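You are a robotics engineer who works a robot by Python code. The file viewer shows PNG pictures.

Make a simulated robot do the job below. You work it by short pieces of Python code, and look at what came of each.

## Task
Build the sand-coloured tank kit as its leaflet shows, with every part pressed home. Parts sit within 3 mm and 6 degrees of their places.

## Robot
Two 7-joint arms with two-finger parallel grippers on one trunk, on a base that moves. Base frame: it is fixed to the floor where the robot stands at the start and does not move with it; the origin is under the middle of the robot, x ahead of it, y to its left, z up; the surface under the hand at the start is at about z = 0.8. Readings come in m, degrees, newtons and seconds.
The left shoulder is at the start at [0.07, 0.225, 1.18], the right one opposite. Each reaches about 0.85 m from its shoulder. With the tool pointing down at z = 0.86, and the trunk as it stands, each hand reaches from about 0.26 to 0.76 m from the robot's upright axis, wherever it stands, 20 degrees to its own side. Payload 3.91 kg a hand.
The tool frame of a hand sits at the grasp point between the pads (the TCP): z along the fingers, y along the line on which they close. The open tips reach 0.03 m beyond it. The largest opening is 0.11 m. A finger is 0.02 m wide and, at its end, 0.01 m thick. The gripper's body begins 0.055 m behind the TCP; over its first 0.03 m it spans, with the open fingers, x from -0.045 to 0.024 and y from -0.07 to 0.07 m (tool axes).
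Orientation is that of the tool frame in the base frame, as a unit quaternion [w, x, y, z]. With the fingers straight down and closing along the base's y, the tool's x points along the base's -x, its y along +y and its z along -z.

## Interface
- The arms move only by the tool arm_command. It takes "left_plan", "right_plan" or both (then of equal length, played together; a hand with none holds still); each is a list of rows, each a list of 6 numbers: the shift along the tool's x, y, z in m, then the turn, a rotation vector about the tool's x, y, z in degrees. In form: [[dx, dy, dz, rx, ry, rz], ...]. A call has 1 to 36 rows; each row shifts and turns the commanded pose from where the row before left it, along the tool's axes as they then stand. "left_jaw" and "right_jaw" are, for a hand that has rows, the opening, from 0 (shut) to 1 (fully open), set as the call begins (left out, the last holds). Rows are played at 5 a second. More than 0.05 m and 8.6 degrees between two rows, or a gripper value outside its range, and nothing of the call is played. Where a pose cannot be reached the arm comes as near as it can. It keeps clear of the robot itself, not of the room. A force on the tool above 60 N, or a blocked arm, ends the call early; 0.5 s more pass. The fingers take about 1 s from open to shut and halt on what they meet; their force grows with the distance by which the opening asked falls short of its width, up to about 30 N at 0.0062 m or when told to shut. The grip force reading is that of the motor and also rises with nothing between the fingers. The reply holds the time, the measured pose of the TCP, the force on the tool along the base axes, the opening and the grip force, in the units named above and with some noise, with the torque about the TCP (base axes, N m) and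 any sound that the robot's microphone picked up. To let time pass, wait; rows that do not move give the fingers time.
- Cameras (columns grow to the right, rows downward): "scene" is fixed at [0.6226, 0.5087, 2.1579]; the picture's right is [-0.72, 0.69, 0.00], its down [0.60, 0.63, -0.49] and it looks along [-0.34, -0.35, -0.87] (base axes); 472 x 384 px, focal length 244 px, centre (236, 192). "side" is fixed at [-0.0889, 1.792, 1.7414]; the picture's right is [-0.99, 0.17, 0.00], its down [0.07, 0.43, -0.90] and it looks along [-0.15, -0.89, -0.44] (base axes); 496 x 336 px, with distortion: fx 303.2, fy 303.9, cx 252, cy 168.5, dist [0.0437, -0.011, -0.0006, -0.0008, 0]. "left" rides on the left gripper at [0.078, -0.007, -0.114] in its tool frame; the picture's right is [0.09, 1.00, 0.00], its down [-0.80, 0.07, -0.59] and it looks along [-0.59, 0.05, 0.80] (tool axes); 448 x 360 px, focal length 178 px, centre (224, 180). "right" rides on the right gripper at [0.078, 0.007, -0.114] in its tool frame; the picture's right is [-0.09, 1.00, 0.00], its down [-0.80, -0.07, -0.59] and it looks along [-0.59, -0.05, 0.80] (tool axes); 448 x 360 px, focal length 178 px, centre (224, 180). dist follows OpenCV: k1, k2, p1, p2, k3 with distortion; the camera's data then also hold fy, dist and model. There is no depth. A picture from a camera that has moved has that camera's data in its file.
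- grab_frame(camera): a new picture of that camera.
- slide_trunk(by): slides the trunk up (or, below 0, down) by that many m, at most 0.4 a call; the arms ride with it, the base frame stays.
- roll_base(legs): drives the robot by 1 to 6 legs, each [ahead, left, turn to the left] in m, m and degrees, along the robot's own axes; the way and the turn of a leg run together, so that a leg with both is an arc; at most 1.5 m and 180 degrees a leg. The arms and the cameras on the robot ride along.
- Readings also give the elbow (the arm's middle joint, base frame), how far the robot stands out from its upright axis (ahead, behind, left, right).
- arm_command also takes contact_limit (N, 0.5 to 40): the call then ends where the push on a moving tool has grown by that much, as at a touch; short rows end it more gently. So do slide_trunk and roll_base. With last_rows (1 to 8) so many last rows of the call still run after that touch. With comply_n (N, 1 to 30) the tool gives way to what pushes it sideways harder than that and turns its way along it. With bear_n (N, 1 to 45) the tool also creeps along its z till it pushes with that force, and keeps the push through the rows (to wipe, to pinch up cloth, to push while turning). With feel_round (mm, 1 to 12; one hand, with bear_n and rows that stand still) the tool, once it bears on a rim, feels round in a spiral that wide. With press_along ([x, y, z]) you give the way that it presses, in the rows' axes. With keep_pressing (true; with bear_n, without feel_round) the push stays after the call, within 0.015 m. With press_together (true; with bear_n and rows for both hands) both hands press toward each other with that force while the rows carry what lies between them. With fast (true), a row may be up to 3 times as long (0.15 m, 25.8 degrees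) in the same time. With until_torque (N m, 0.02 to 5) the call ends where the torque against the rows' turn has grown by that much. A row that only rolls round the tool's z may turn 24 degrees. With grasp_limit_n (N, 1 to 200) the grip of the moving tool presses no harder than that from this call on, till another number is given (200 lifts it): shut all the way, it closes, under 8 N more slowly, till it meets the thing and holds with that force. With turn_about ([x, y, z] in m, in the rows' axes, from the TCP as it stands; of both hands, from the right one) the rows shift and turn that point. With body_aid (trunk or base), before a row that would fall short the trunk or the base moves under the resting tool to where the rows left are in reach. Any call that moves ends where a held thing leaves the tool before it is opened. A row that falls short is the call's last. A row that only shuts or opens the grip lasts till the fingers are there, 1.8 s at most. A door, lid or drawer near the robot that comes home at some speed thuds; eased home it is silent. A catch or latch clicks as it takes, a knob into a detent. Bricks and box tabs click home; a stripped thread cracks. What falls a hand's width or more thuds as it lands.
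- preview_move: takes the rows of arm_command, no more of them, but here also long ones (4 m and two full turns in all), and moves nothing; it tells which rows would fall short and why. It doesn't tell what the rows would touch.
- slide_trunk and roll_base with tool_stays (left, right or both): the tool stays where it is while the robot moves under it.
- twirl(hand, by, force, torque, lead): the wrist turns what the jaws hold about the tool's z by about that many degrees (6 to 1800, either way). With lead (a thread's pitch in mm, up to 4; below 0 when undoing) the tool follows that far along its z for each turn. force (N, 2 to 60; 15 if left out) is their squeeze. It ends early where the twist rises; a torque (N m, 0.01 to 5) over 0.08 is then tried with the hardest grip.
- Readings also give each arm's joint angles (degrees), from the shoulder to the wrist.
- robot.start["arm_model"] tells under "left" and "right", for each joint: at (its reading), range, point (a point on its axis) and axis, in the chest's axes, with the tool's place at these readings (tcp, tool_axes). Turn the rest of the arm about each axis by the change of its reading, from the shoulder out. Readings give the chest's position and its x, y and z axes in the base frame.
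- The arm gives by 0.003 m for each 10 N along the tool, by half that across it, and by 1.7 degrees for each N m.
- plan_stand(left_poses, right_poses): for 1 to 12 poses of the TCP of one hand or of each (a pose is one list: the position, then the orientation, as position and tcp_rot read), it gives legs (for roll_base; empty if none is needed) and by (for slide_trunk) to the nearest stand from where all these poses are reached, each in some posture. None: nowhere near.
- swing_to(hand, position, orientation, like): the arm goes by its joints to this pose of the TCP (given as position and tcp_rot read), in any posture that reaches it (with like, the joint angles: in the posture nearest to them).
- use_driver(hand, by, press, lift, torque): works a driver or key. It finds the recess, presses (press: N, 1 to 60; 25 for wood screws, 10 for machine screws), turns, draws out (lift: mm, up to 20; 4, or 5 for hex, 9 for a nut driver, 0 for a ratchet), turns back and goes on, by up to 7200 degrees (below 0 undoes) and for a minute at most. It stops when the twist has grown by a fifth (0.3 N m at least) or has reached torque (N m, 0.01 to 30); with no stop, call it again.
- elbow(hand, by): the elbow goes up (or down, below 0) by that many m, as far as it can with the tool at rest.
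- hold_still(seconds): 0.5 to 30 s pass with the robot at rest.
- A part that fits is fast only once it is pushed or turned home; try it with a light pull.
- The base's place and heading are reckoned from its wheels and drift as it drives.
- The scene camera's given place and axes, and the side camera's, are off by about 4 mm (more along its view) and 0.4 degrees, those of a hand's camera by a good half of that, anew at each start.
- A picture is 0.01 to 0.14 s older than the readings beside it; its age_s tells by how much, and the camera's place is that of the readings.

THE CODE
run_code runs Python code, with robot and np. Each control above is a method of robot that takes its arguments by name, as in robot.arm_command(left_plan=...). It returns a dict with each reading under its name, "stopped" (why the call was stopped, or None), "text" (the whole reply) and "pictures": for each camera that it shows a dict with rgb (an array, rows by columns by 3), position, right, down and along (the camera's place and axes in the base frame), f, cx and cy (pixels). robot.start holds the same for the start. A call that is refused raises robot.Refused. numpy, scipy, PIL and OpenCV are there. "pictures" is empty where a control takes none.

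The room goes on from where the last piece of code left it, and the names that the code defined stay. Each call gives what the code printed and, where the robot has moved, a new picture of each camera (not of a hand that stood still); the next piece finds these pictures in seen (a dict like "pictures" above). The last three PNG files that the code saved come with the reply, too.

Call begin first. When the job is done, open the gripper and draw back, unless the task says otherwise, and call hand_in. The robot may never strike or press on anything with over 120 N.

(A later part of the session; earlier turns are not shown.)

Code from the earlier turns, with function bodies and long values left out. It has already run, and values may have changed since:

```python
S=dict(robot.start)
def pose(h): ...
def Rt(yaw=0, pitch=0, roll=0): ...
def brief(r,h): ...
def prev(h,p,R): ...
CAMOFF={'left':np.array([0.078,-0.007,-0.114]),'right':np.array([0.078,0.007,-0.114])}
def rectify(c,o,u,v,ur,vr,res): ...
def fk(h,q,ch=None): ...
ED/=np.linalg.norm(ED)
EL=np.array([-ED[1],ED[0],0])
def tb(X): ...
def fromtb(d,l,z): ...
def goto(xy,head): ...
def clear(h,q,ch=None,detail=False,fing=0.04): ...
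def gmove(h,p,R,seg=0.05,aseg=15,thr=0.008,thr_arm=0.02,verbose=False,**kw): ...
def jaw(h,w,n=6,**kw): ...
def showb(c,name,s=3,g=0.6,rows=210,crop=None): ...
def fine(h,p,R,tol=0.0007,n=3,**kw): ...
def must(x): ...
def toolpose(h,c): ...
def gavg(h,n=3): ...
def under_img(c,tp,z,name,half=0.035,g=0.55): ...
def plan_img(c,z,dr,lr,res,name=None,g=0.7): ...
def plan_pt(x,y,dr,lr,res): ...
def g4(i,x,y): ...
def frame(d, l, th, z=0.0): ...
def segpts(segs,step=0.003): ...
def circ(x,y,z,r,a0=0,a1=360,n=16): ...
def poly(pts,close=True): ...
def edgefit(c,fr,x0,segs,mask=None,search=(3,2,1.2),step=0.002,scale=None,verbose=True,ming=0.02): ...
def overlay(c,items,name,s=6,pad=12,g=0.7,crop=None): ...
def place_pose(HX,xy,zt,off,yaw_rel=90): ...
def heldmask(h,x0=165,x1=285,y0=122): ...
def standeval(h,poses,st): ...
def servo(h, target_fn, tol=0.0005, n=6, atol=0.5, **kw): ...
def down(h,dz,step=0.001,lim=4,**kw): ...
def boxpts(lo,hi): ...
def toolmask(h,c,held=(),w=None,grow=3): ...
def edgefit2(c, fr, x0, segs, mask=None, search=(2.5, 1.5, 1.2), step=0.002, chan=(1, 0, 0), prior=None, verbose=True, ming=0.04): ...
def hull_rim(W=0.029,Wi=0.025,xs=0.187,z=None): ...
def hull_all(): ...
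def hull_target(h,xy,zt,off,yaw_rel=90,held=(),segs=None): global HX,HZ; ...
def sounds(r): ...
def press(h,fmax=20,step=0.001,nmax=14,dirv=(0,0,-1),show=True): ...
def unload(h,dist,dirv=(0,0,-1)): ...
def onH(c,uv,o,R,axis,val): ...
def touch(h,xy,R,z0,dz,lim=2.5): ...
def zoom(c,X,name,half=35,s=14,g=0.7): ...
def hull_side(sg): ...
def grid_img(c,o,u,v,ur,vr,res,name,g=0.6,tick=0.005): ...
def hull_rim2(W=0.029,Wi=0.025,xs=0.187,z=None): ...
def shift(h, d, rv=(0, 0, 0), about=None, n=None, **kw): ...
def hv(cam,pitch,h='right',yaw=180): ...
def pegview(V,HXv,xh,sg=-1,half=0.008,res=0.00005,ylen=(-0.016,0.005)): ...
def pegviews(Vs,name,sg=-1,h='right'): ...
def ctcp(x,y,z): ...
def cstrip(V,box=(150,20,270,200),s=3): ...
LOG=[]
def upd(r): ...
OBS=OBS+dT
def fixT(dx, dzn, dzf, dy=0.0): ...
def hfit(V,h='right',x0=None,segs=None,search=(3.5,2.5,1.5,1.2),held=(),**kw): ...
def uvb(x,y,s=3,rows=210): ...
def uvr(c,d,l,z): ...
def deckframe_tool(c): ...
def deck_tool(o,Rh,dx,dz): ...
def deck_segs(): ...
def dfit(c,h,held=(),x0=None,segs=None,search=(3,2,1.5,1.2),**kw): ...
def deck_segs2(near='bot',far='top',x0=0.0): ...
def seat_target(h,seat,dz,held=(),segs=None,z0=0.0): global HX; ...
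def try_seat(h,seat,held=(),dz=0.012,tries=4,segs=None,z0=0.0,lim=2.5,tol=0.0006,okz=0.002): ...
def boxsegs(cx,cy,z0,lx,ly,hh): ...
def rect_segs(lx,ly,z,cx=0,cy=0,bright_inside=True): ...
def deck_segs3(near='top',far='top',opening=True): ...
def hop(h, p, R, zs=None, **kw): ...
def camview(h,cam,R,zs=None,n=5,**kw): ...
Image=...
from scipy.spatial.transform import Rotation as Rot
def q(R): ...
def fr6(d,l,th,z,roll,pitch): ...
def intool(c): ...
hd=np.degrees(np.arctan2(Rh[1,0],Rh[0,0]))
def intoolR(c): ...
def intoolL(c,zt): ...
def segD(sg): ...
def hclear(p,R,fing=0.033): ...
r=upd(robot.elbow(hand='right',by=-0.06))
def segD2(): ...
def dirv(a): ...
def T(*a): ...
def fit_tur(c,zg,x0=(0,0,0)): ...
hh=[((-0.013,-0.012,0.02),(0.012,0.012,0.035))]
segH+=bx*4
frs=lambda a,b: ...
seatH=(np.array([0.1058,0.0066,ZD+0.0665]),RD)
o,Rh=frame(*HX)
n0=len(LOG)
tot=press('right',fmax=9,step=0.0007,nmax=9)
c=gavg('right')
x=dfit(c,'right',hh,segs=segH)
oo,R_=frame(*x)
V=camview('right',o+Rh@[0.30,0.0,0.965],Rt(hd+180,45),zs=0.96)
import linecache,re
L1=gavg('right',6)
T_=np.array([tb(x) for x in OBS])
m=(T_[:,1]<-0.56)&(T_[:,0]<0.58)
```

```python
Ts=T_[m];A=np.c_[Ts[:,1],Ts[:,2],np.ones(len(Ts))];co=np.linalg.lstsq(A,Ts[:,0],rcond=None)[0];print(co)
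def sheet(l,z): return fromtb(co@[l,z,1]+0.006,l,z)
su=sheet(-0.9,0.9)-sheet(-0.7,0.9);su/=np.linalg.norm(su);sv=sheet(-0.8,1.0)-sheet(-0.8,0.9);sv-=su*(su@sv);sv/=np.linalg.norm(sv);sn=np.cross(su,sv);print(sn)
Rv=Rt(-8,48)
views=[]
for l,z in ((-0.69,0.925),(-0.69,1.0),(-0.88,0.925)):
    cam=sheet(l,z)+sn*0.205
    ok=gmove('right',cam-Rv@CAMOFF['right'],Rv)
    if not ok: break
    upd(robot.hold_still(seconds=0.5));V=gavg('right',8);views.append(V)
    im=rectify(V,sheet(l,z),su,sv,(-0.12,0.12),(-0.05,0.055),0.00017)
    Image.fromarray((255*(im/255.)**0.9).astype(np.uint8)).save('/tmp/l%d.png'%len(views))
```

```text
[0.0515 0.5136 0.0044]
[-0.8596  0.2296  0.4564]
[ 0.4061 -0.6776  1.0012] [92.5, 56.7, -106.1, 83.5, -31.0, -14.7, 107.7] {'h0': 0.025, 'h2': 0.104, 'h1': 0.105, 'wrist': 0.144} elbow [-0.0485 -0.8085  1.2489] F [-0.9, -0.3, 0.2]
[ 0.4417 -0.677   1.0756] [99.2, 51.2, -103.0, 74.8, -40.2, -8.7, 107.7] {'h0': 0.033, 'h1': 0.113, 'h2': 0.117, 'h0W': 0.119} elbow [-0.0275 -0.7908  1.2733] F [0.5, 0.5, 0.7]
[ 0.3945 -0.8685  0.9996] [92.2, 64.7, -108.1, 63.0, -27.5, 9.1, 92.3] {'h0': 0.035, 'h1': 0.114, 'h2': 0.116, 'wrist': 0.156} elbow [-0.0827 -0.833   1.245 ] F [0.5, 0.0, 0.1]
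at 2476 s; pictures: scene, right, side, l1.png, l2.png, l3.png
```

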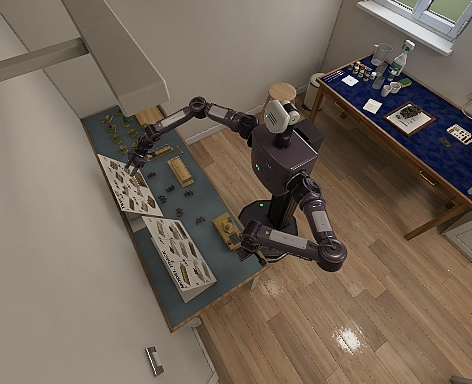

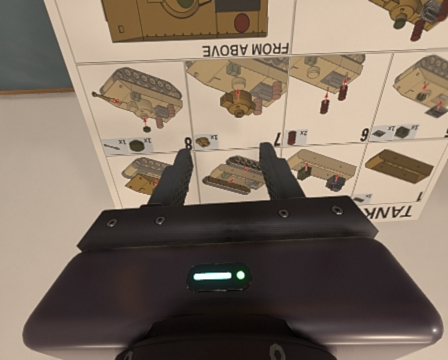

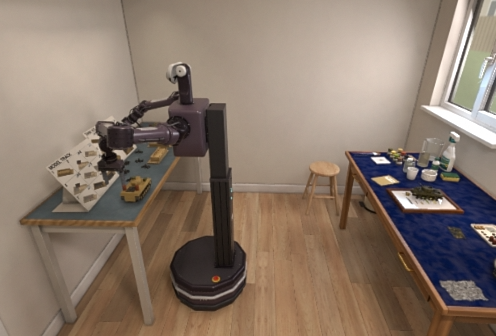

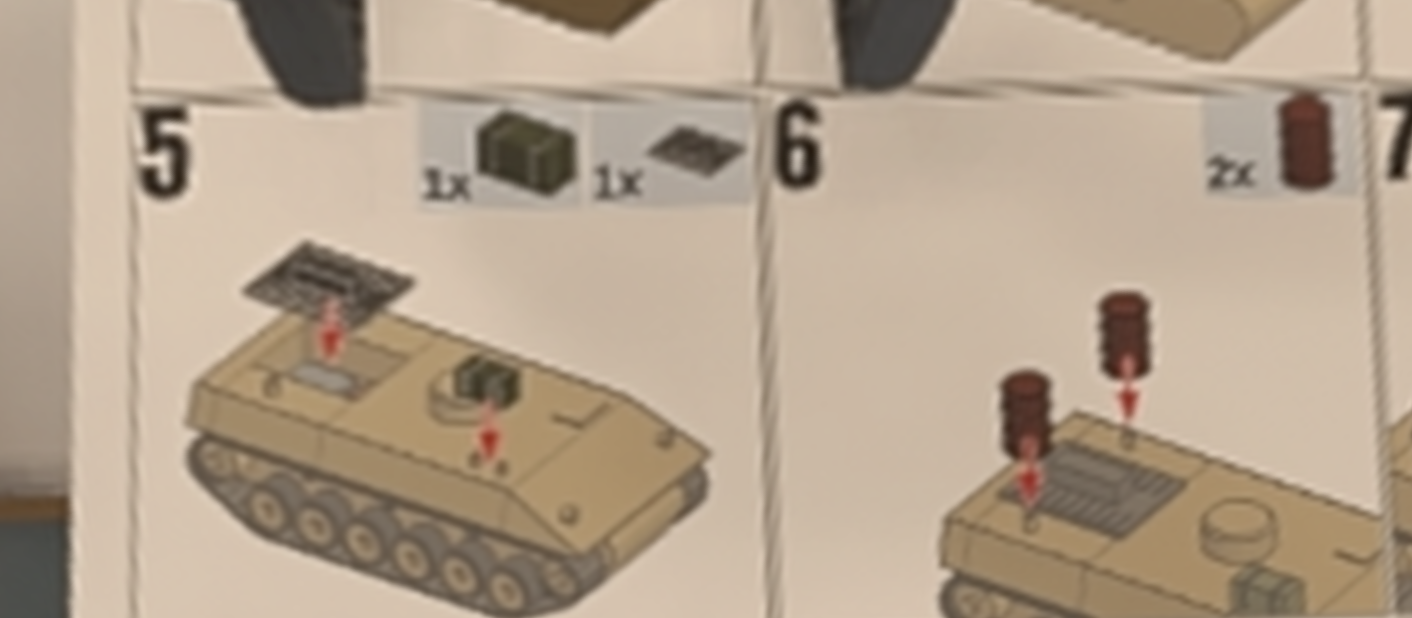

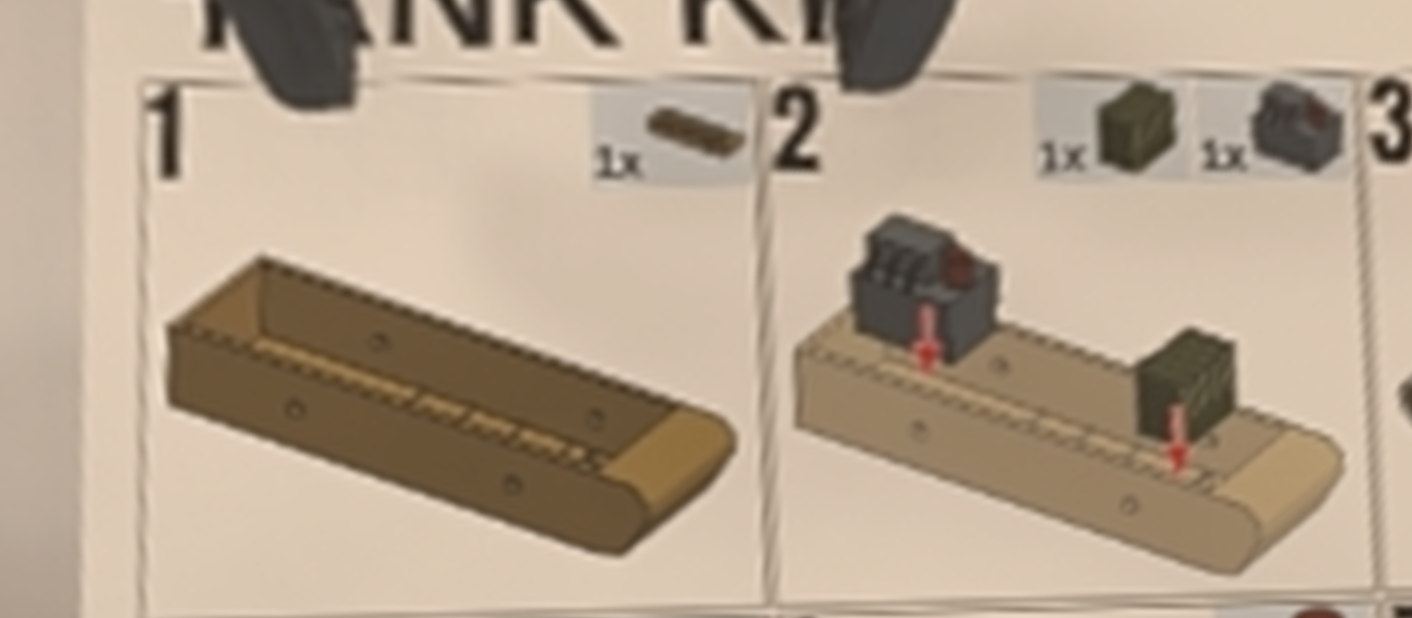

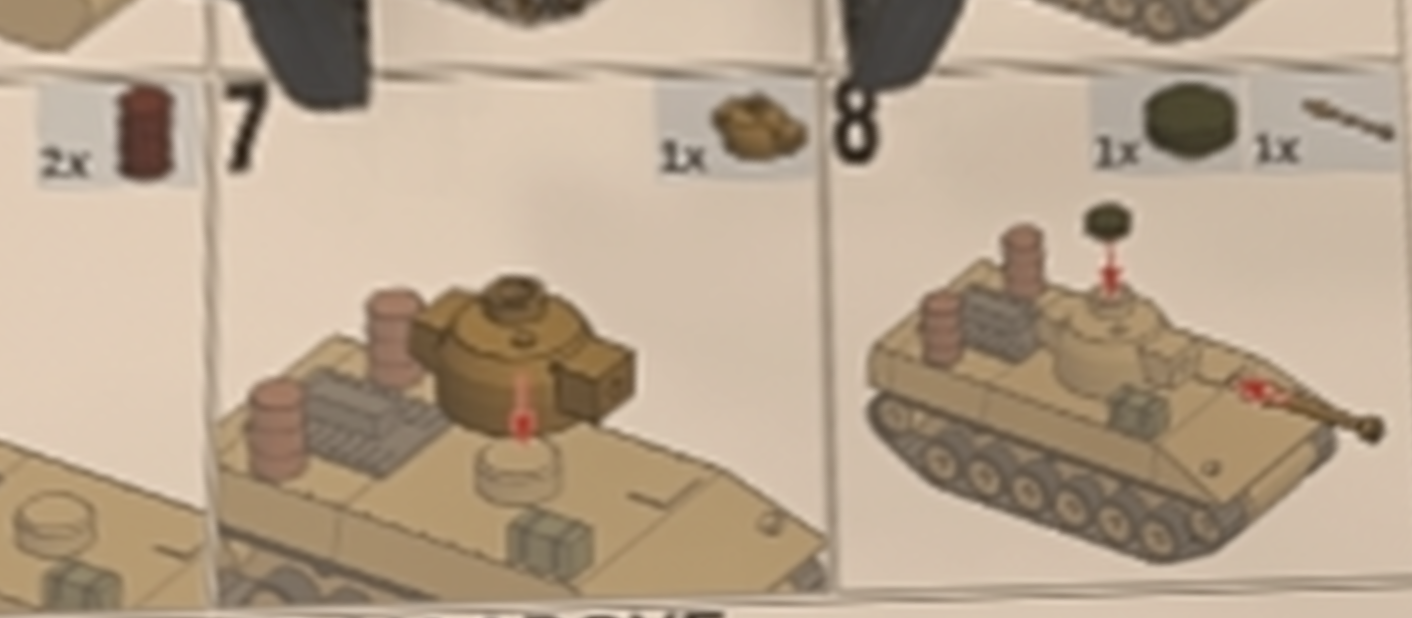

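```python
must(gmove('right',fromtb(0.25,-0.85,1.0),Rt(0,30)))
must(gmove('right',fromtb(0.16,-0.88,0.96),Rt(60,0)))
for yaw in (78,168,258):
    print(yaw,robot.plan_stand(right_poses=[list(fromtb(0.06,-1.0,0.832))+q(Rt(yaw,0)),list(fromtb(0.06,-1.0,0.92))+q(Rt(yaw,0))])['text'].replace('\n',' '))
print(prev('right',fromtb(0.07,-0.96,0.92),Rt(78,0))['text'])
```

```text
[ 0.2487 -0.8499  0.9972] [100.8, 82.7, -105.2, 86.5, -55.5, 5.9, 83.3] {'h0': 0.155, 'h1': 0.219, 'h2': 0.219, 'wrist': 0.265} elbow [-0.171  -0.8625  1.2496] F [0.0, -0.1, -0.6]
[ 0.1603 -0.8791  0.9589] [102.9, 74.2, -110.8, 76.1, -82.0, 5.2, 19.4] {'h0': 0.196, 'h1': 0.227, 'h2': 0.255, 'wrist': 0.276} elbow [-0.1275 -0.8564  1.261 ] F [0.2, -0.4, 0.3]
78 legs: [] by: -0.1
168 legs: [] by: -0.1
258 legs: [[0.0, -0.075, 0.0]] by: 0.0
every row is in reach
at 2484 s; pictures: scene, right, side
```

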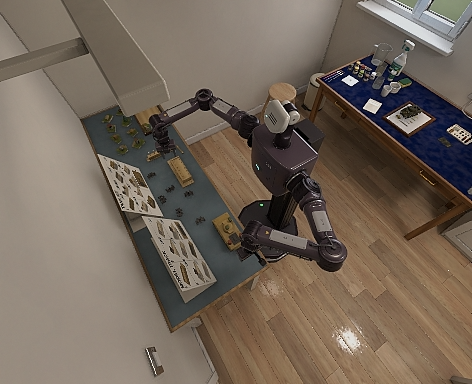

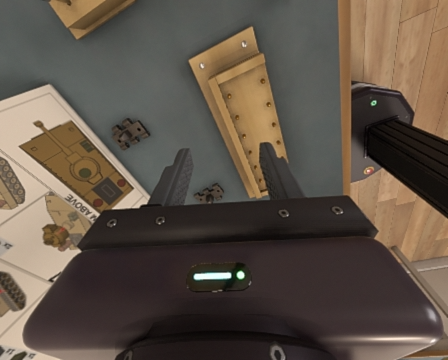

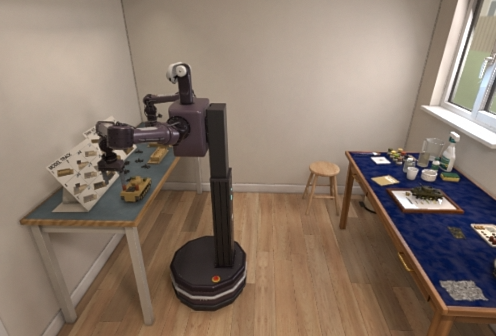

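```python
must(gmove('right',fromtb(0.14,-0.76,0.99),Rt(90,0)))
print(tb(pose('left')[0]))
goto(fromtb(-0.296,-0.52,0),-12.6)
print(tb(pose('left')[0]),tb(pose('right')[0]))
must(gmove('right',fromtb(0.10,-0.97,0.96),Rt(170,0)))
must(gmove('right',fromtb(0.065,-1.04,0.93),Rt(258,0)))
upd(robot.hold_still(seconds=0.5))
B1=gavg('right',6);showb(B1,'/tmp/b1.png')
grid_img(B1,fromtb(0.06,-1.0,0.805),-EL,ED,(-0.07,0.07),(-0.04,0.05),0.0001,'/tmp/g1.png')
```

```text
[ 0.139  -0.7611  0.9885] [111.8, 74.1, -116.0, 100.4, -84.2, 5.0, 12.2] {'h0': 0.23, 'h1': 0.261, 'h2': 0.299, 'h3': 0.301} elbow [-0.1322 -0.8526  1.2812] F [-0.7, -0.6, 0.0]
[ 0.1002 -0.0801  1.0091]
base [ -0.108   -0.0308 -12.5   ] [-0.296  -0.5214  0.8   ] None
left t 2489.2 p [0.3333, 0.1431, 1.0093] F [0.0, 0.2, 0.0] M [0.0, -0.01, 0.02] w 0.0724 gf 0.1 j [120.9, 62.9, -121.6, 124.1, -79.3, 9.2, 58.4] | stopped: None
right t 2489.2 p [0.2323, -0.5294, 0.9878] F [0.3, 0.2, 0.3] M [0.0, -0.04, 0.01] w 0.06 gf 0.1 j [111.8, 74.4, -115.9, 100.6, -84.0, 5.1, 12.2] | stopped: None
[ 0.0995 -0.2595  1.0093] [ 0.1406 -0.9383  0.9878]
[ 0.101  -0.9711  0.9595] [109.0, 83.7, -115.1, 103.7, -83.4, 0.5, -73.1] {'h3': 0.268, 'h0': 0.276, 'h1': 0.307, 'wrist': 0.326} elbow [-0.1791 -1.0433  1.2603] F [-0.6, -0.8, 0.4]
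[ 0.0648 -1.0377  0.9287] [-13.8, 108.8, -16.2, 101.9, -56.3, 11.7, -165.5] {'h0': 0.269, 'h1': 0.298, 'h2': 0.334, 'wrist': 0.343} elbow [-0.1909 -1.0349  1.3425] F [-0.2, 0.0, 0.3]
at 2504 s; pictures: scene, right, left, side, b1.png, g1.png
```

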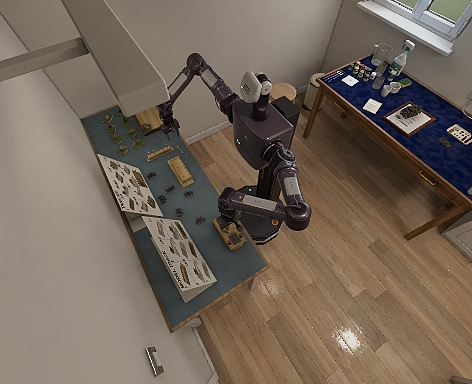

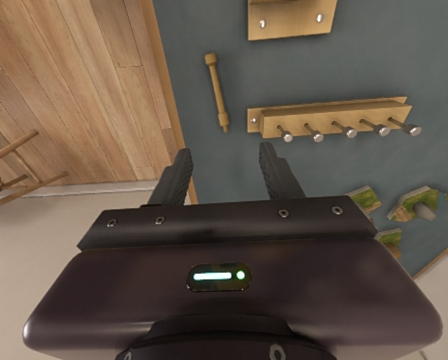

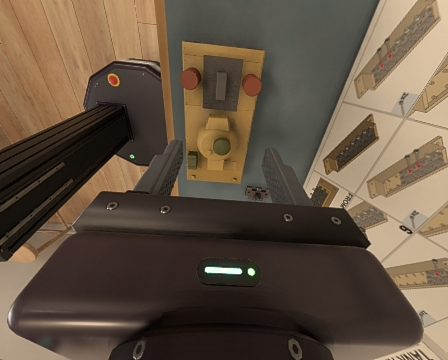

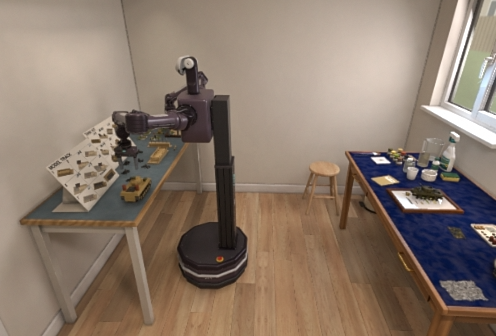

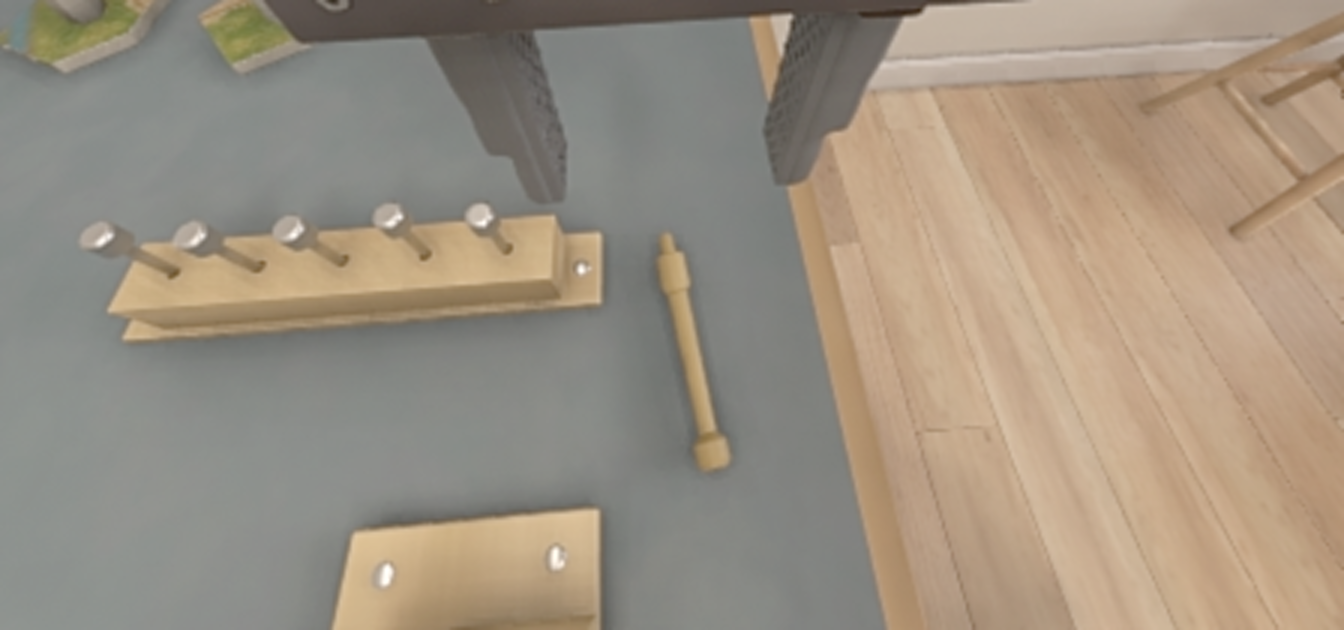

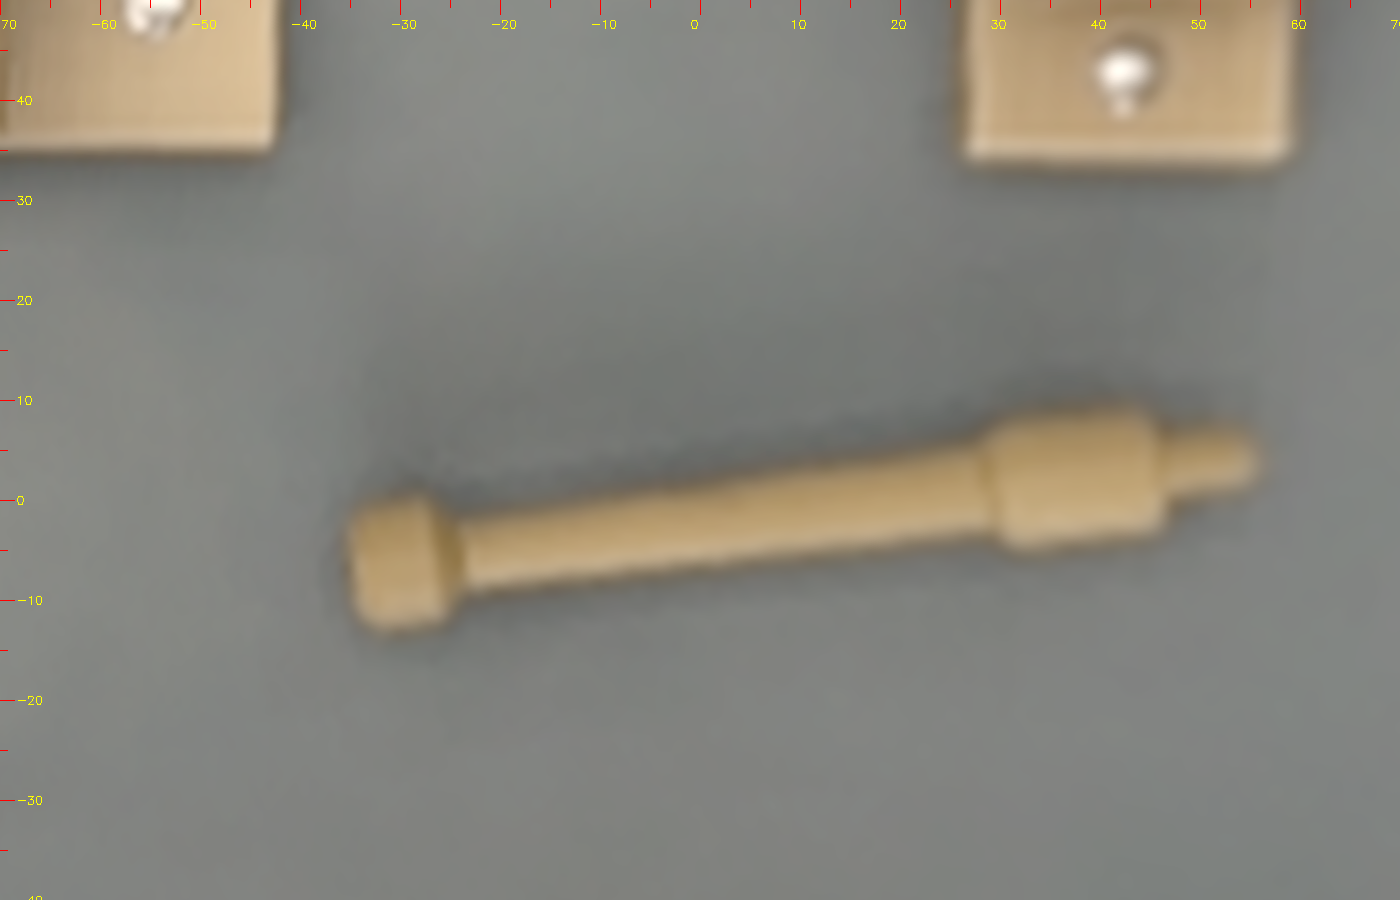

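```python
jaw('right',0.026)
Rbar=Rt(264.9,0)
print(prev('right',fromtb(0.0612,-1.0325,0.832),Rbar)['text'])
must(gmove('right',fromtb(0.0612,-1.0325,0.875),Rbar,contact_limit=3,step=0.01))
upd(robot.hold_still(seconds=0.5))
B2=gavg('right',6);showb(B2,'/tmp/b1.png')
p,R=B2['tool']
grid_img(B2,p*[1,1,0]+[0,0,0.8065],R[:,0],-R[:,1],(-0.035,0.075),(-0.025,0.025),0.00008,'/tmp/g1.png')
```

```text
right t 2509.1 p [0.1366, -0.6106, 0.9299] F [-0.2, -0.9, -0.5] M [0.0, -0.01, 0.0] w 0.0259 gf 0.0 j [-13.8, 108.8, -16.1, 101.9, -56.4, 11.8, -165.4] | stopped: None
   >> right joints allow a turn about the tool's z of: [340.0, -30.0]
every row is in reach
[ 0.0597 -1.0327  0.8741] [-33.7, 112.1, -9.6, 100.0, -42.6, 10.8, -167.5] {'h1': 0.277, 'h0': 0.278, 'h2': 0.312, 'wrist': 0.32} elbow [-0.1501 -1.0275  1.3422] F [0.6, -0.2, 0.2]
at 2513 s; pictures: scene, right, side, b1.png, g1.png
```

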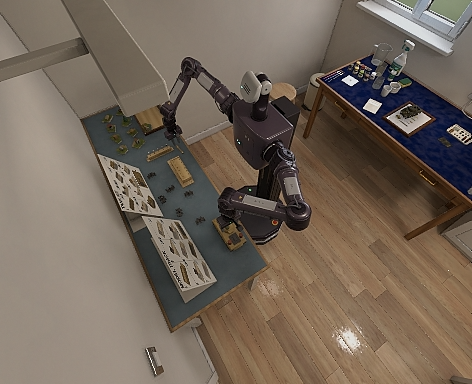

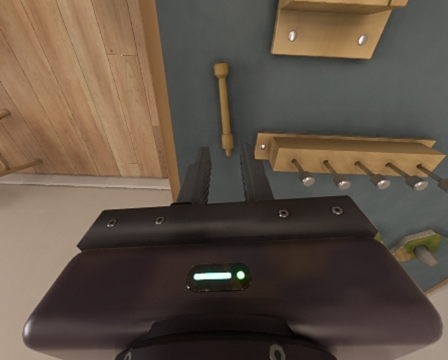

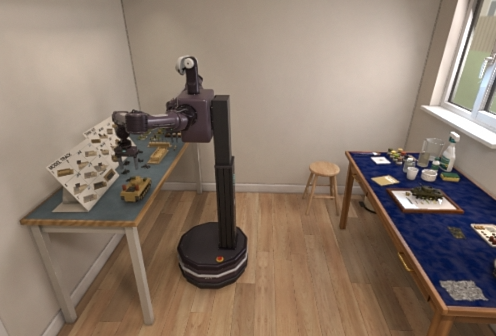

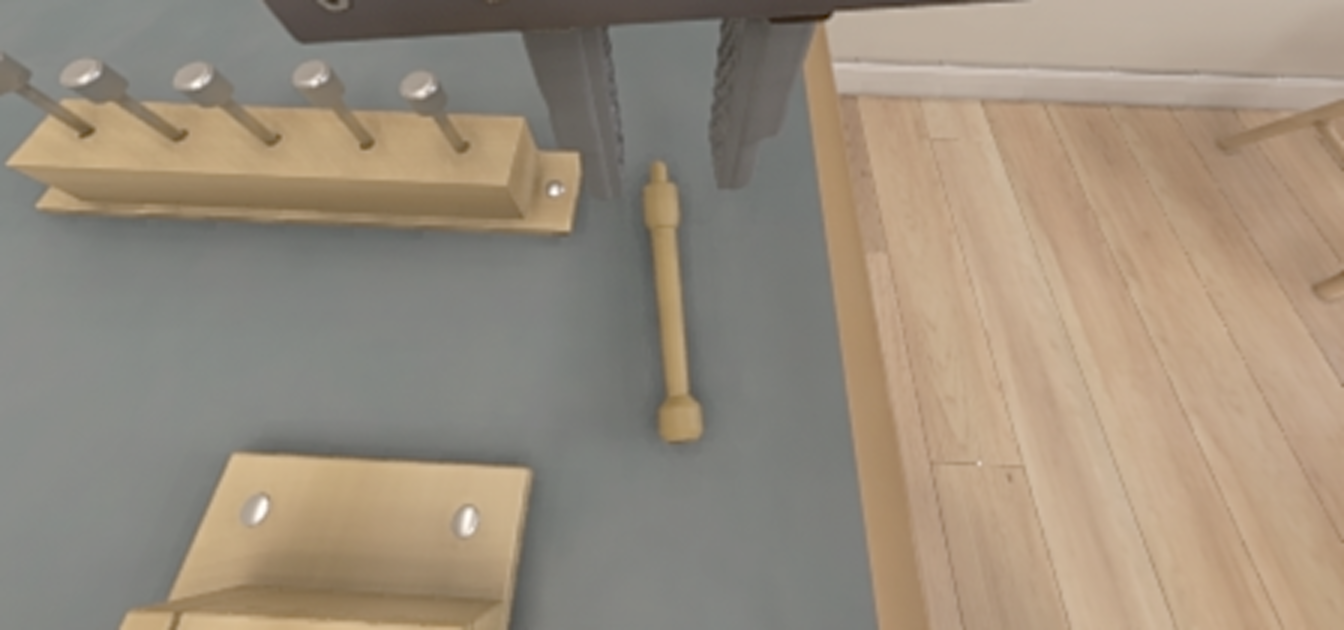

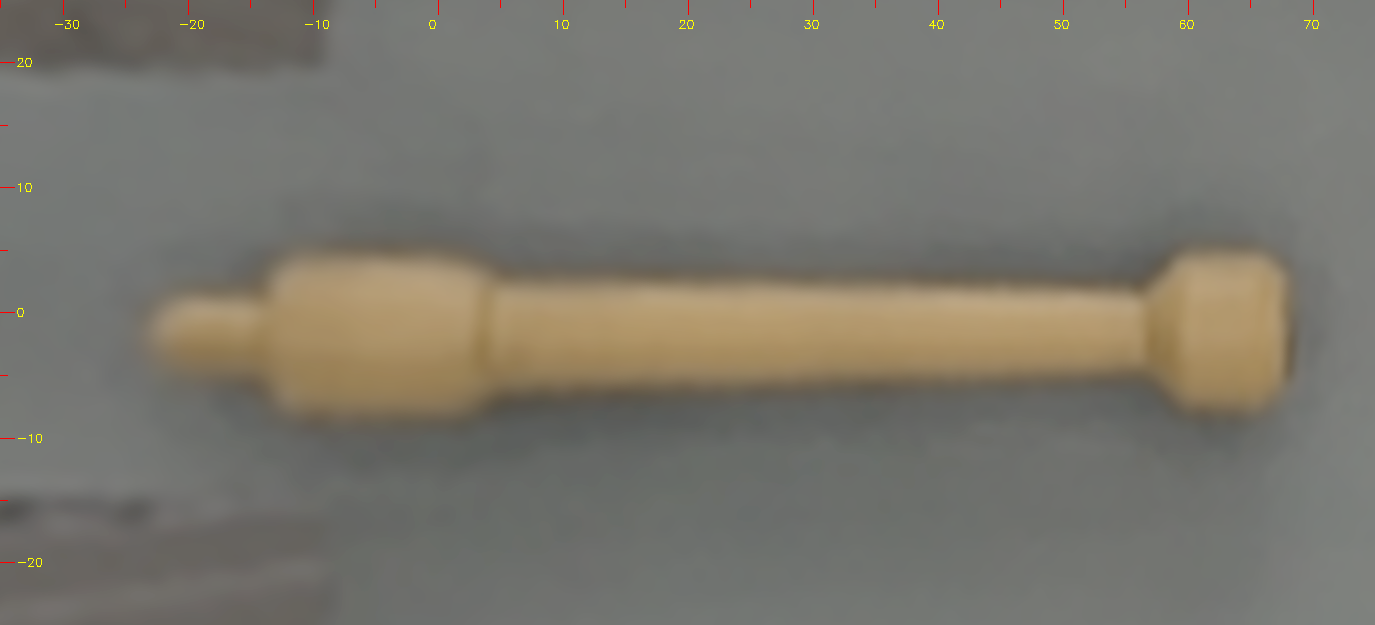

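```python
X,e=T((B1,481,215),(B2,418,85));print('pin head',tb(X),e)
pg=p+R[:,0]*0.0015+R[:,1]*0.002;pg[2]=0.846
Rbar=Rt(264.9+0.2,0)
if X[2]<0.875:
    fine('right',pg,Rbar,step=0.005,contact_limit=3)
    down('right',0.0138,step=0.001,lim=2.5)
    c=gavg('right',4);p2,R2=c['tool']
    grid_img(c,p2*[1,1,0]+[0,0,0.8065],R2[:,0],-R2[:,1],(-0.035,0.075),(-0.025,0.025),0.00008,'/tmp/g1.png')
```

```text
pin head [ 0.1288 -1.0409  0.8702] [0.0007, 0.0007]
  at [ 0.0611 -1.0308  0.8446] err [-0.9 -0.7 -1.4] [ 0.   0.  -0.1]
down -> [ 0.0614 -1.0307  0.8304] F [-0.8, 0.2, -0.3] M [-0.02, 0.02, -0.01] w 0.0259 free []
at 2519 s; pictures: scene, right, side, g1.png
```

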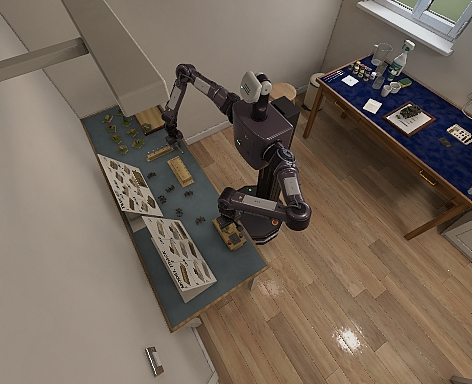

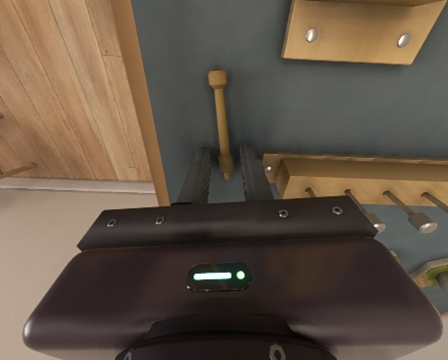

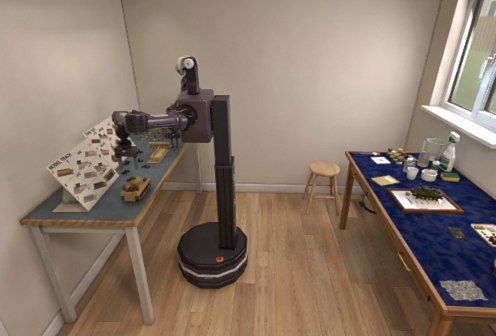

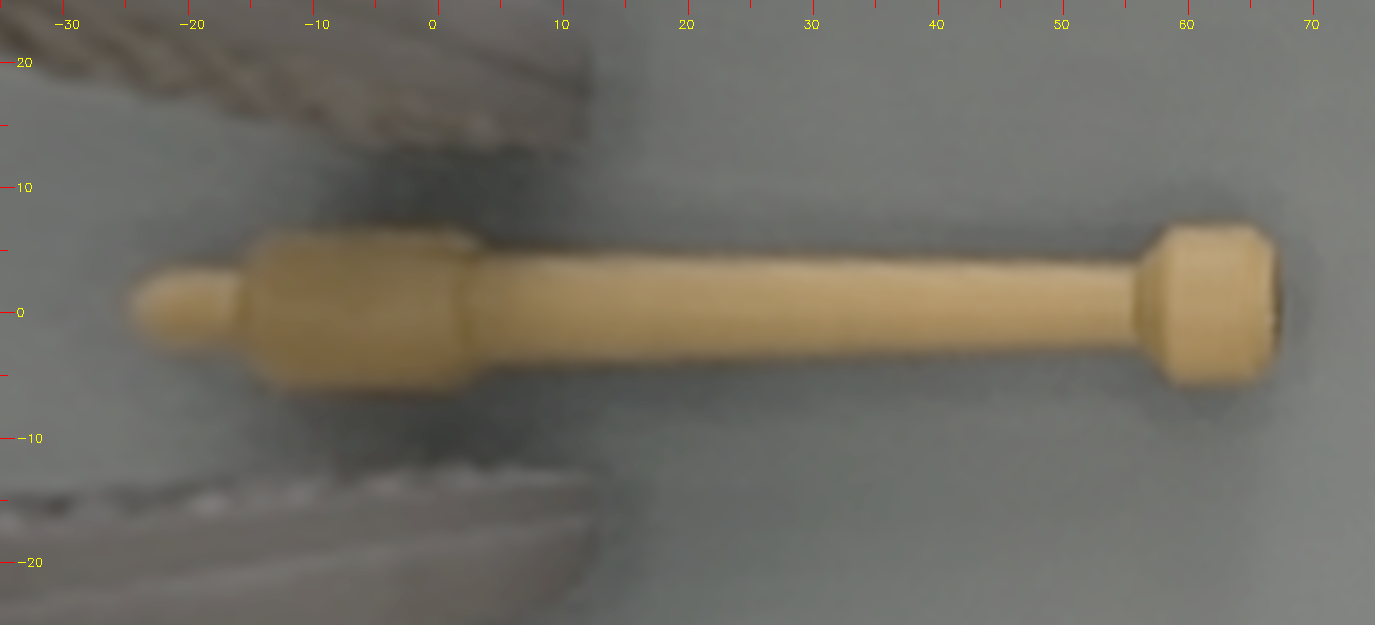

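```python
shift('right',(0,0,0.001))
jaw('right',0.0,n=8,grasp_limit_n=8)
jaw('right',0.0,n=4,grasp_limit_n=25)
pB,RB=pose('right');zgB=pB[2];print(zgB,np.degrees(np.arcsin(RB[2,:2])))
shift('right',(0,0,0.008),step=0.001)
shift('right',(0,0,0.07),step=0.005)
upd(robot.hold_still(seconds=0.5))
c=gavg('right',6);p2,R2=c['tool']
grid_img(c,p2+R2[:,2]*(zgB-0.8065),R2[:,0],-R2[:,1],(-0.035,0.075),(-0.025,0.025),0.00008,'/tmp/g1.png')
```

```text
right t 2522.3 p [0.1359, -0.6031, 0.833] F [-0.6, 0.2, -0.7] M [-0.01, -0.02, 0.03] w 0.0114 gf 11.3 j [-50.2, 117.0, -4.2, 96.2, -31.4, 11.6, -162.7] | stopped: None
   >> right joints allow a turn about the tool's z of: [350.0, -30.0]
right t 2523.2 p [0.1359, -0.6037, 0.8333] F [0.2, 0.3, 0.1] M [0.04, -0.02, -0.01] w 0.0112 gf 25.0 j [-50.1, 117.0, -4.3, 96.1, -31.4, 11.7, -162.7] | stopped: None
   >> right joints allow a turn about the tool's z of: [350.0, -30.0]
0.8333 [ 0.0775 -0.0844]
at 2529 s; pictures: scene, right, side, g1.png
```

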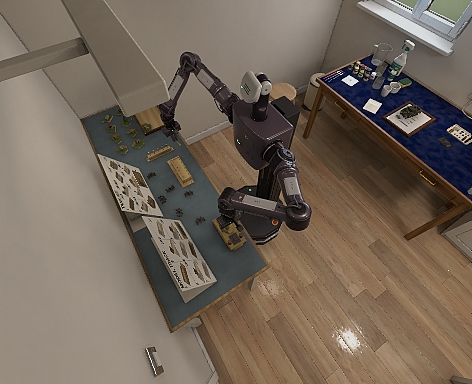

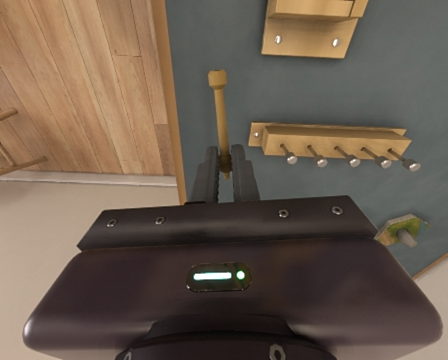

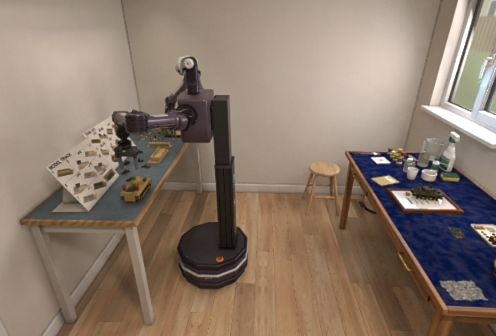

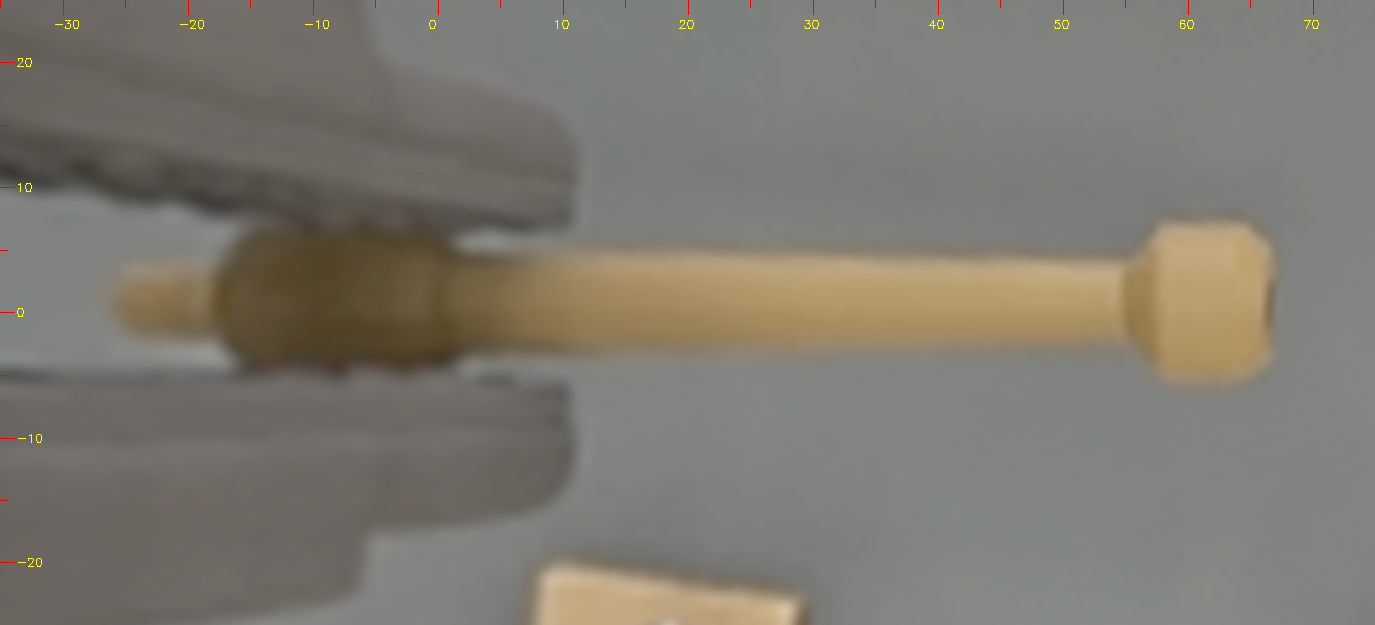

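```python
must(gmove('right',fromtb(0.07,-1.02,0.96),Rt(258,0)))
must(gmove('right',fromtb(0.10,-0.93,0.96),Rt(170,0)))
must(gmove('right',fromtb(0.13,-0.80,0.96),Rt(78,0)))
print(S['right_joint angles'])
goto(fromtb(-0.296,-0.345,0),-12.6)
print(tb(pose('left')[0]),tb(pose('right')[0]))
print(prev('right',fromtb(0.09,-0.40,0.93),Rt(78,0))['text'])
```

```text
[ 0.07   -1.0206  0.96  ] [-16.0, 125.5, -20.3, 108.4, -42.8, 20.9, -154.4] {'h0': 0.298, 'h1': 0.309, 'h2': 0.344, 'wrist': 0.353} elbow [-0.1642 -0.9927  1.4076] F [0.7, 0.2, 0.2]
[ 0.099  -0.9297  0.9599] [-28.8, 116.9, 7.7, 113.1, -59.3, 12.5, -57.2] {'h3': 0.27, 'h0': 0.28, 'h1': 0.309, 'wrist': 0.328} elbow [-0.1435 -1.0125  1.3625] F [-0.8, -0.5, 0.5]
[ 0.129  -0.8     0.9594] [-53.2, 128.8, 37.4, 115.9, -60.8, 10.6, 56.9] {'h0': 0.247, 'h1': 0.258, 'h2': 0.293, 'wrist': 0.302} elbow [-0.0601 -0.9733  1.3586] F [1.0, -0.1, 0.0]
[-53.2, 128.8, 37.4, 115.9, -60.8, 10.6, 56.9]
base [ -0.0679   0.1371 -12.1   ] [-0.2917 -0.3488  0.8   ] None
left t 2543.9 p [0.3716, 0.3176, 1.0077] F [-0.3, 0.3, 0.6] M [-0.03, 0.01, 0.01] w 0.0724 gf 0.0 j [118.6, 63.6, -118.5, 124.0, -80.9, 8.8, 58.1] | stopped: None
right t 2543.9 p [0.2872, -0.2206, 0.9602] F [0.1, -0.5, -0.1] M [-0.03, -0.02, 0.03] w 0.0112 gf 24.8 j [-53.1, 128.8, 37.3, 115.9, -60.8, 10.7, 56.8] | stopped: None
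[ 0.1006 -0.0809  1.0077] [ 0.13   -0.6248  0.9602]
right hand would fall short: row 4, 5, 6 (row 4: joint 1, 2 at its end (1 is at the shoulder); short by 0.014 m and 0.0 degrees; another posture of the arm reaches the last pose; with body_aid the robot looks for a place from which the rows are in reach)
at 2544 s; pictures: scene, right, left, side
```

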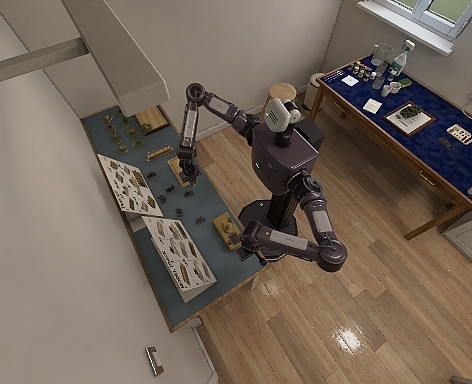

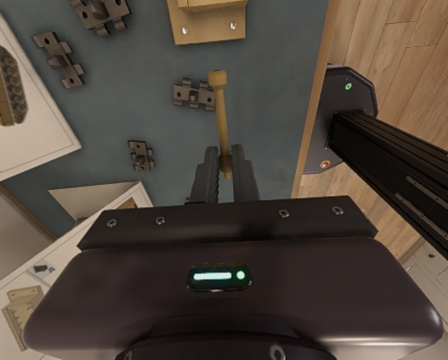

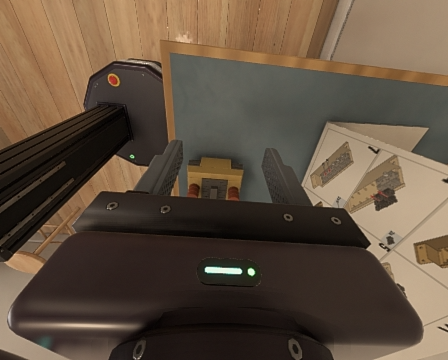

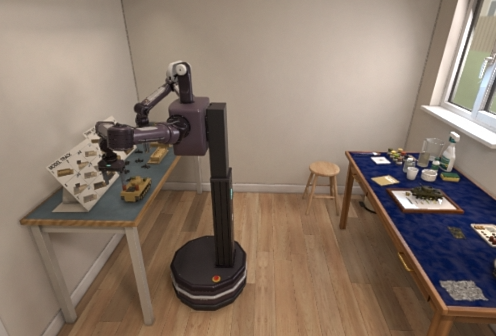

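```python
must(gmove('right',fromtb(0.12,-0.74,0.99),Rt(78,0)))
q0=np.array(S['right_joint angles']);p0,R0=pose('right')
from scipy.optimize import least_squares
def ikq(h,p,R,qg):
    def f(q_):
        pp,RR_,_,_=fk(h,q_);return np.r_[(pp-p)*100,Rot.from_matrix(R.T@RR_).as_rotvec()*20,(q_-qg)*0.002]
    return least_squares(f,qg).x
q1=ikq('right',p0,R0,np.array([111.8,74.1,-116,104,-82,5,30.]));print(q0,q1.round(1))
for t in np.linspace(0,1,9):
    qq=q0+(q1-q0)*t;pp,RR_,pts,_=fk('right',qq)
    print(round(t,2),tb(pp),'tilt',np.degrees(np.arccos(-RR_[2,2])).round(0),'clear',clear('right',qq,detail=True))
```

```text
[ 0.1191 -0.7413  0.9895] [-36.4, 112.8, 25.1, 110.8, -70.5, 12.2, 34.0] {'h0': 0.27, 'h1': 0.282, 'h2': 0.315, 'wrist': 0.327} elbow [-0.1412 -0.8437  1.3402] F [-0.3, 0.0, 0.3]
[-36.4 112.8  25.1 110.8 -70.5  12.2  34. ] [ 112.7   76.  -116.   107.5  -84.4    4.    29.7]
0.0 [ 0.1165 -0.7398  0.9918] tilt 0.0 clear {'h0': 0.257, 'h1': 0.286, 'h2': 0.318, 'wrist': 0.331}
0.12 [ 0.097  -0.7873  1.0003] tilt 2.0 clear {'h0': 0.277, 'h1': 0.307, 'h2': 0.338, 'wrist': 0.354}
0.25 [ 0.0782 -0.8088  0.9948] tilt 3.0 clear {'h0': 0.29, 'h1': 0.32, 'h2': 0.35, 'wrist': 0.369}
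0.38 [ 0.0682 -0.807   0.9808] tilt 5.0 clear {'h0': 0.292, 'h1': 0.322, 'h2': 0.351, 'wrist': 0.371}
0.5 [ 0.0694 -0.7887  0.9665] tilt 9.0 clear {'h0': 0.284, 'h1': 0.314, 'h2': 0.344, 'wrist': 0.362}
0.62 [ 0.0791 -0.7634  0.9581] tilt 10.0 clear {'h0': 0.272, 'h1': 0.301, 'h2': 0.333, 'wrist': 0.347}
0.75 [ 0.0928 -0.7415  0.9588] tilt 10.0 clear {'h0': 0.261, 'h1': 0.29, 'h2': 0.321, 'wrist': 0.334}
0.88 [ 0.107  -0.7321  0.9691] tilt 6.0 clear {'h0': 0.254, 'h1': 0.282, 'h2': 0.314, 'wrist': 0.326}
code309:11: RuntimeWarning: invalid value encountered in arccos
  print(round(t,2),tb(pp),'tilt',np.degrees(np.arccos(-RR_[2,2])).round(0),'clear',clear('right',qq,detail=True))
1.0 [ 0.1191 -0.7413  0.9895] tilt nan clear {'h0': 0.254, 'h1': 0.282, 'h2': 0.314, 'wrist': 0.327}
at 2546 s; pictures: scene, right, side
```

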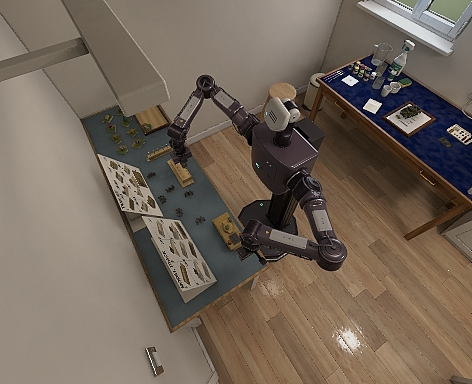

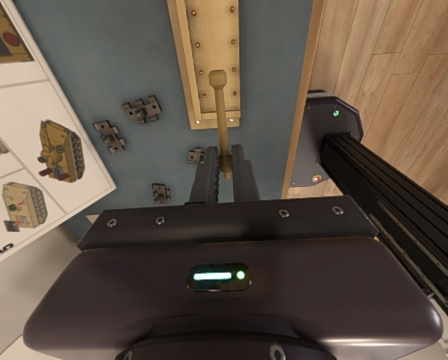

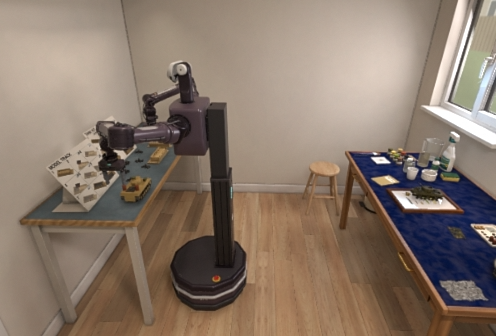

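```python
pt=fromtb(0.12,-0.72,0.97)
r=upd(robot.swing_to(hand='right',position=[float(v) for v in pt],orientation=[float(v) for v in q(Rt(78,0))],like=[110,72,-116,108,-80,4,33]));brief(r,'right')
must(gmove('right',fromtb(0.09,-0.42,0.95),Rt(78,0)))
upd(robot.hold_still(seconds=0.5))
c=gavg('right',6);p2,R2=c['tool']
grid_img(c,p2+R2[:,2]*0.0255,R2[:,0],-R2[:,1],(-0.035,0.075),(-0.025,0.025),0.00008,'/tmp/g1.png')
hbar=[((-0.027,-0.008,0.018),(0.068,0.008,0.033))]
showb(c,'/tmp/b1.png')
```

```text
Traceback (most recent call last):
  File "code310", line 2, in <module>
    r=upd(robot.swing_to(hand='right',position=[float(v) for v in pt],orientation=[float(v) for v in q(Rt(78,0))],like=[110,72,-116,108,-80,4,33]));brief(r,'right')
          ~~~~~~~~~~~~~~^^^^^^^^^^^^^^^^^^^^^^^^^^^^^^^^^^^^^^^^^^^^^^^^^^^^^^^^^^^^^^^^^^^^^^^^^^^^^^^^^^^^^^^^^^^^^^^^^^^^^^^^^^^^^^^^^^^^^^^^^^
Refused: it found no way there; nothing moved
at 2546 s; pictures: scene, side
```

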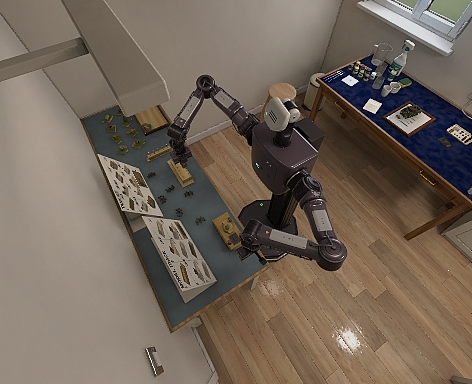

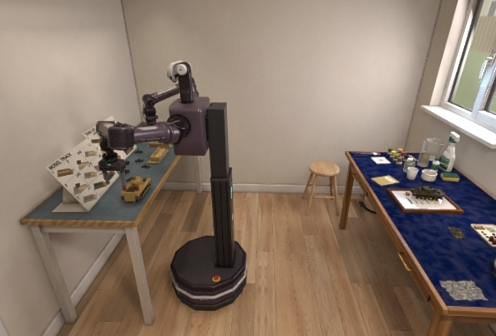

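```python
print(robot.start['arm_model']['right'].keys() if isinstance(robot.start['arm_model']['right'],dict) else type(robot.start['arm_model']['right']))
am=robot.start['arm_model']['right']
try: print([j['range'] for j in am['joints']])
except Exception as e: print(am)
must(gmove('right',fromtb(0.12,-0.76,0.94),Rt(78,0)))
r=upd(robot.elbow(hand='right',by=-0.07));brief(r,'right');print(tb(S['right_elbow']))
```

```text
dict_keys(['at', 'range', 'point', 'axis', 'slides', 'tcp', 'tool_axes'])
{'at': [-26.57, 146.23, 43.74, 103.53, -76.89, 46.54, 143.81], 'range': [[-66.0, 170.0], [-23.0, 147.0], [-147.0, 147.0], [2.0, 144.0], [-84.0, 84.0], [-115.0, 115.0], [-172.0, 172.0]], 'point': [[0.0653, -0.1544, 0.0005], [0.0653, -0.2244, 0.0006], [0.0985, -0.2744, 0.0676], [0.1923, -0.3796, 0.2246], [0.4054, -0.1914, 0.196], [0.4497, -0.2236, 0.1448], [0.4501, -0.2236, 0.0898]], 'axis': [[0.0, -1.0, 0.0005], [-0.8961, 0.0002, 0.4438], [0.3689, -0.5555, 0.7452], [-0.4414, 0.6009, 0.6664], [0.55, -0.4057, 0.73], [0.5904, 0.8071, 0.0037], [0.0071, -0.0006, -1.0]], 'slides': [False, False, False, False, False, False, False], 'tcp': [0.4511, -0.2237, -0.0452], 'tool_axes': [[-1.0, -0.0001, -0.0071], [-0.0001, 1.0, -0.0006], [0.0071, -0.0006, -1.0]]}
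[ 0.1192 -0.7591  0.9413] [-43.5, 111.9, 23.3, 106.9, -64.1, 8.7, 30.5] {'h0': 0.247, 'h1': 0.258, 'h2': 0.292, 'wrist': 0.302} elbow [-0.1307 -0.8482  1.3245] F [0.6, -0.8, 0.5]
right t 2549.0 p [0.2485, -0.3501, 0.9413] F [-0.2, 0.3, 0.6] M [0.0, -0.04, -0.01] w 0.0112 gf 24.9 j [-66.6, 103.7, 53.2, 104.7, -75.1, 1.7, 26.1] | stopped: None
   >> right hand out of reach, approached as far as the arm can: row 1
[-0.1415 -0.8599  1.2792]
at 2549 s; pictures: scene, right, side
```

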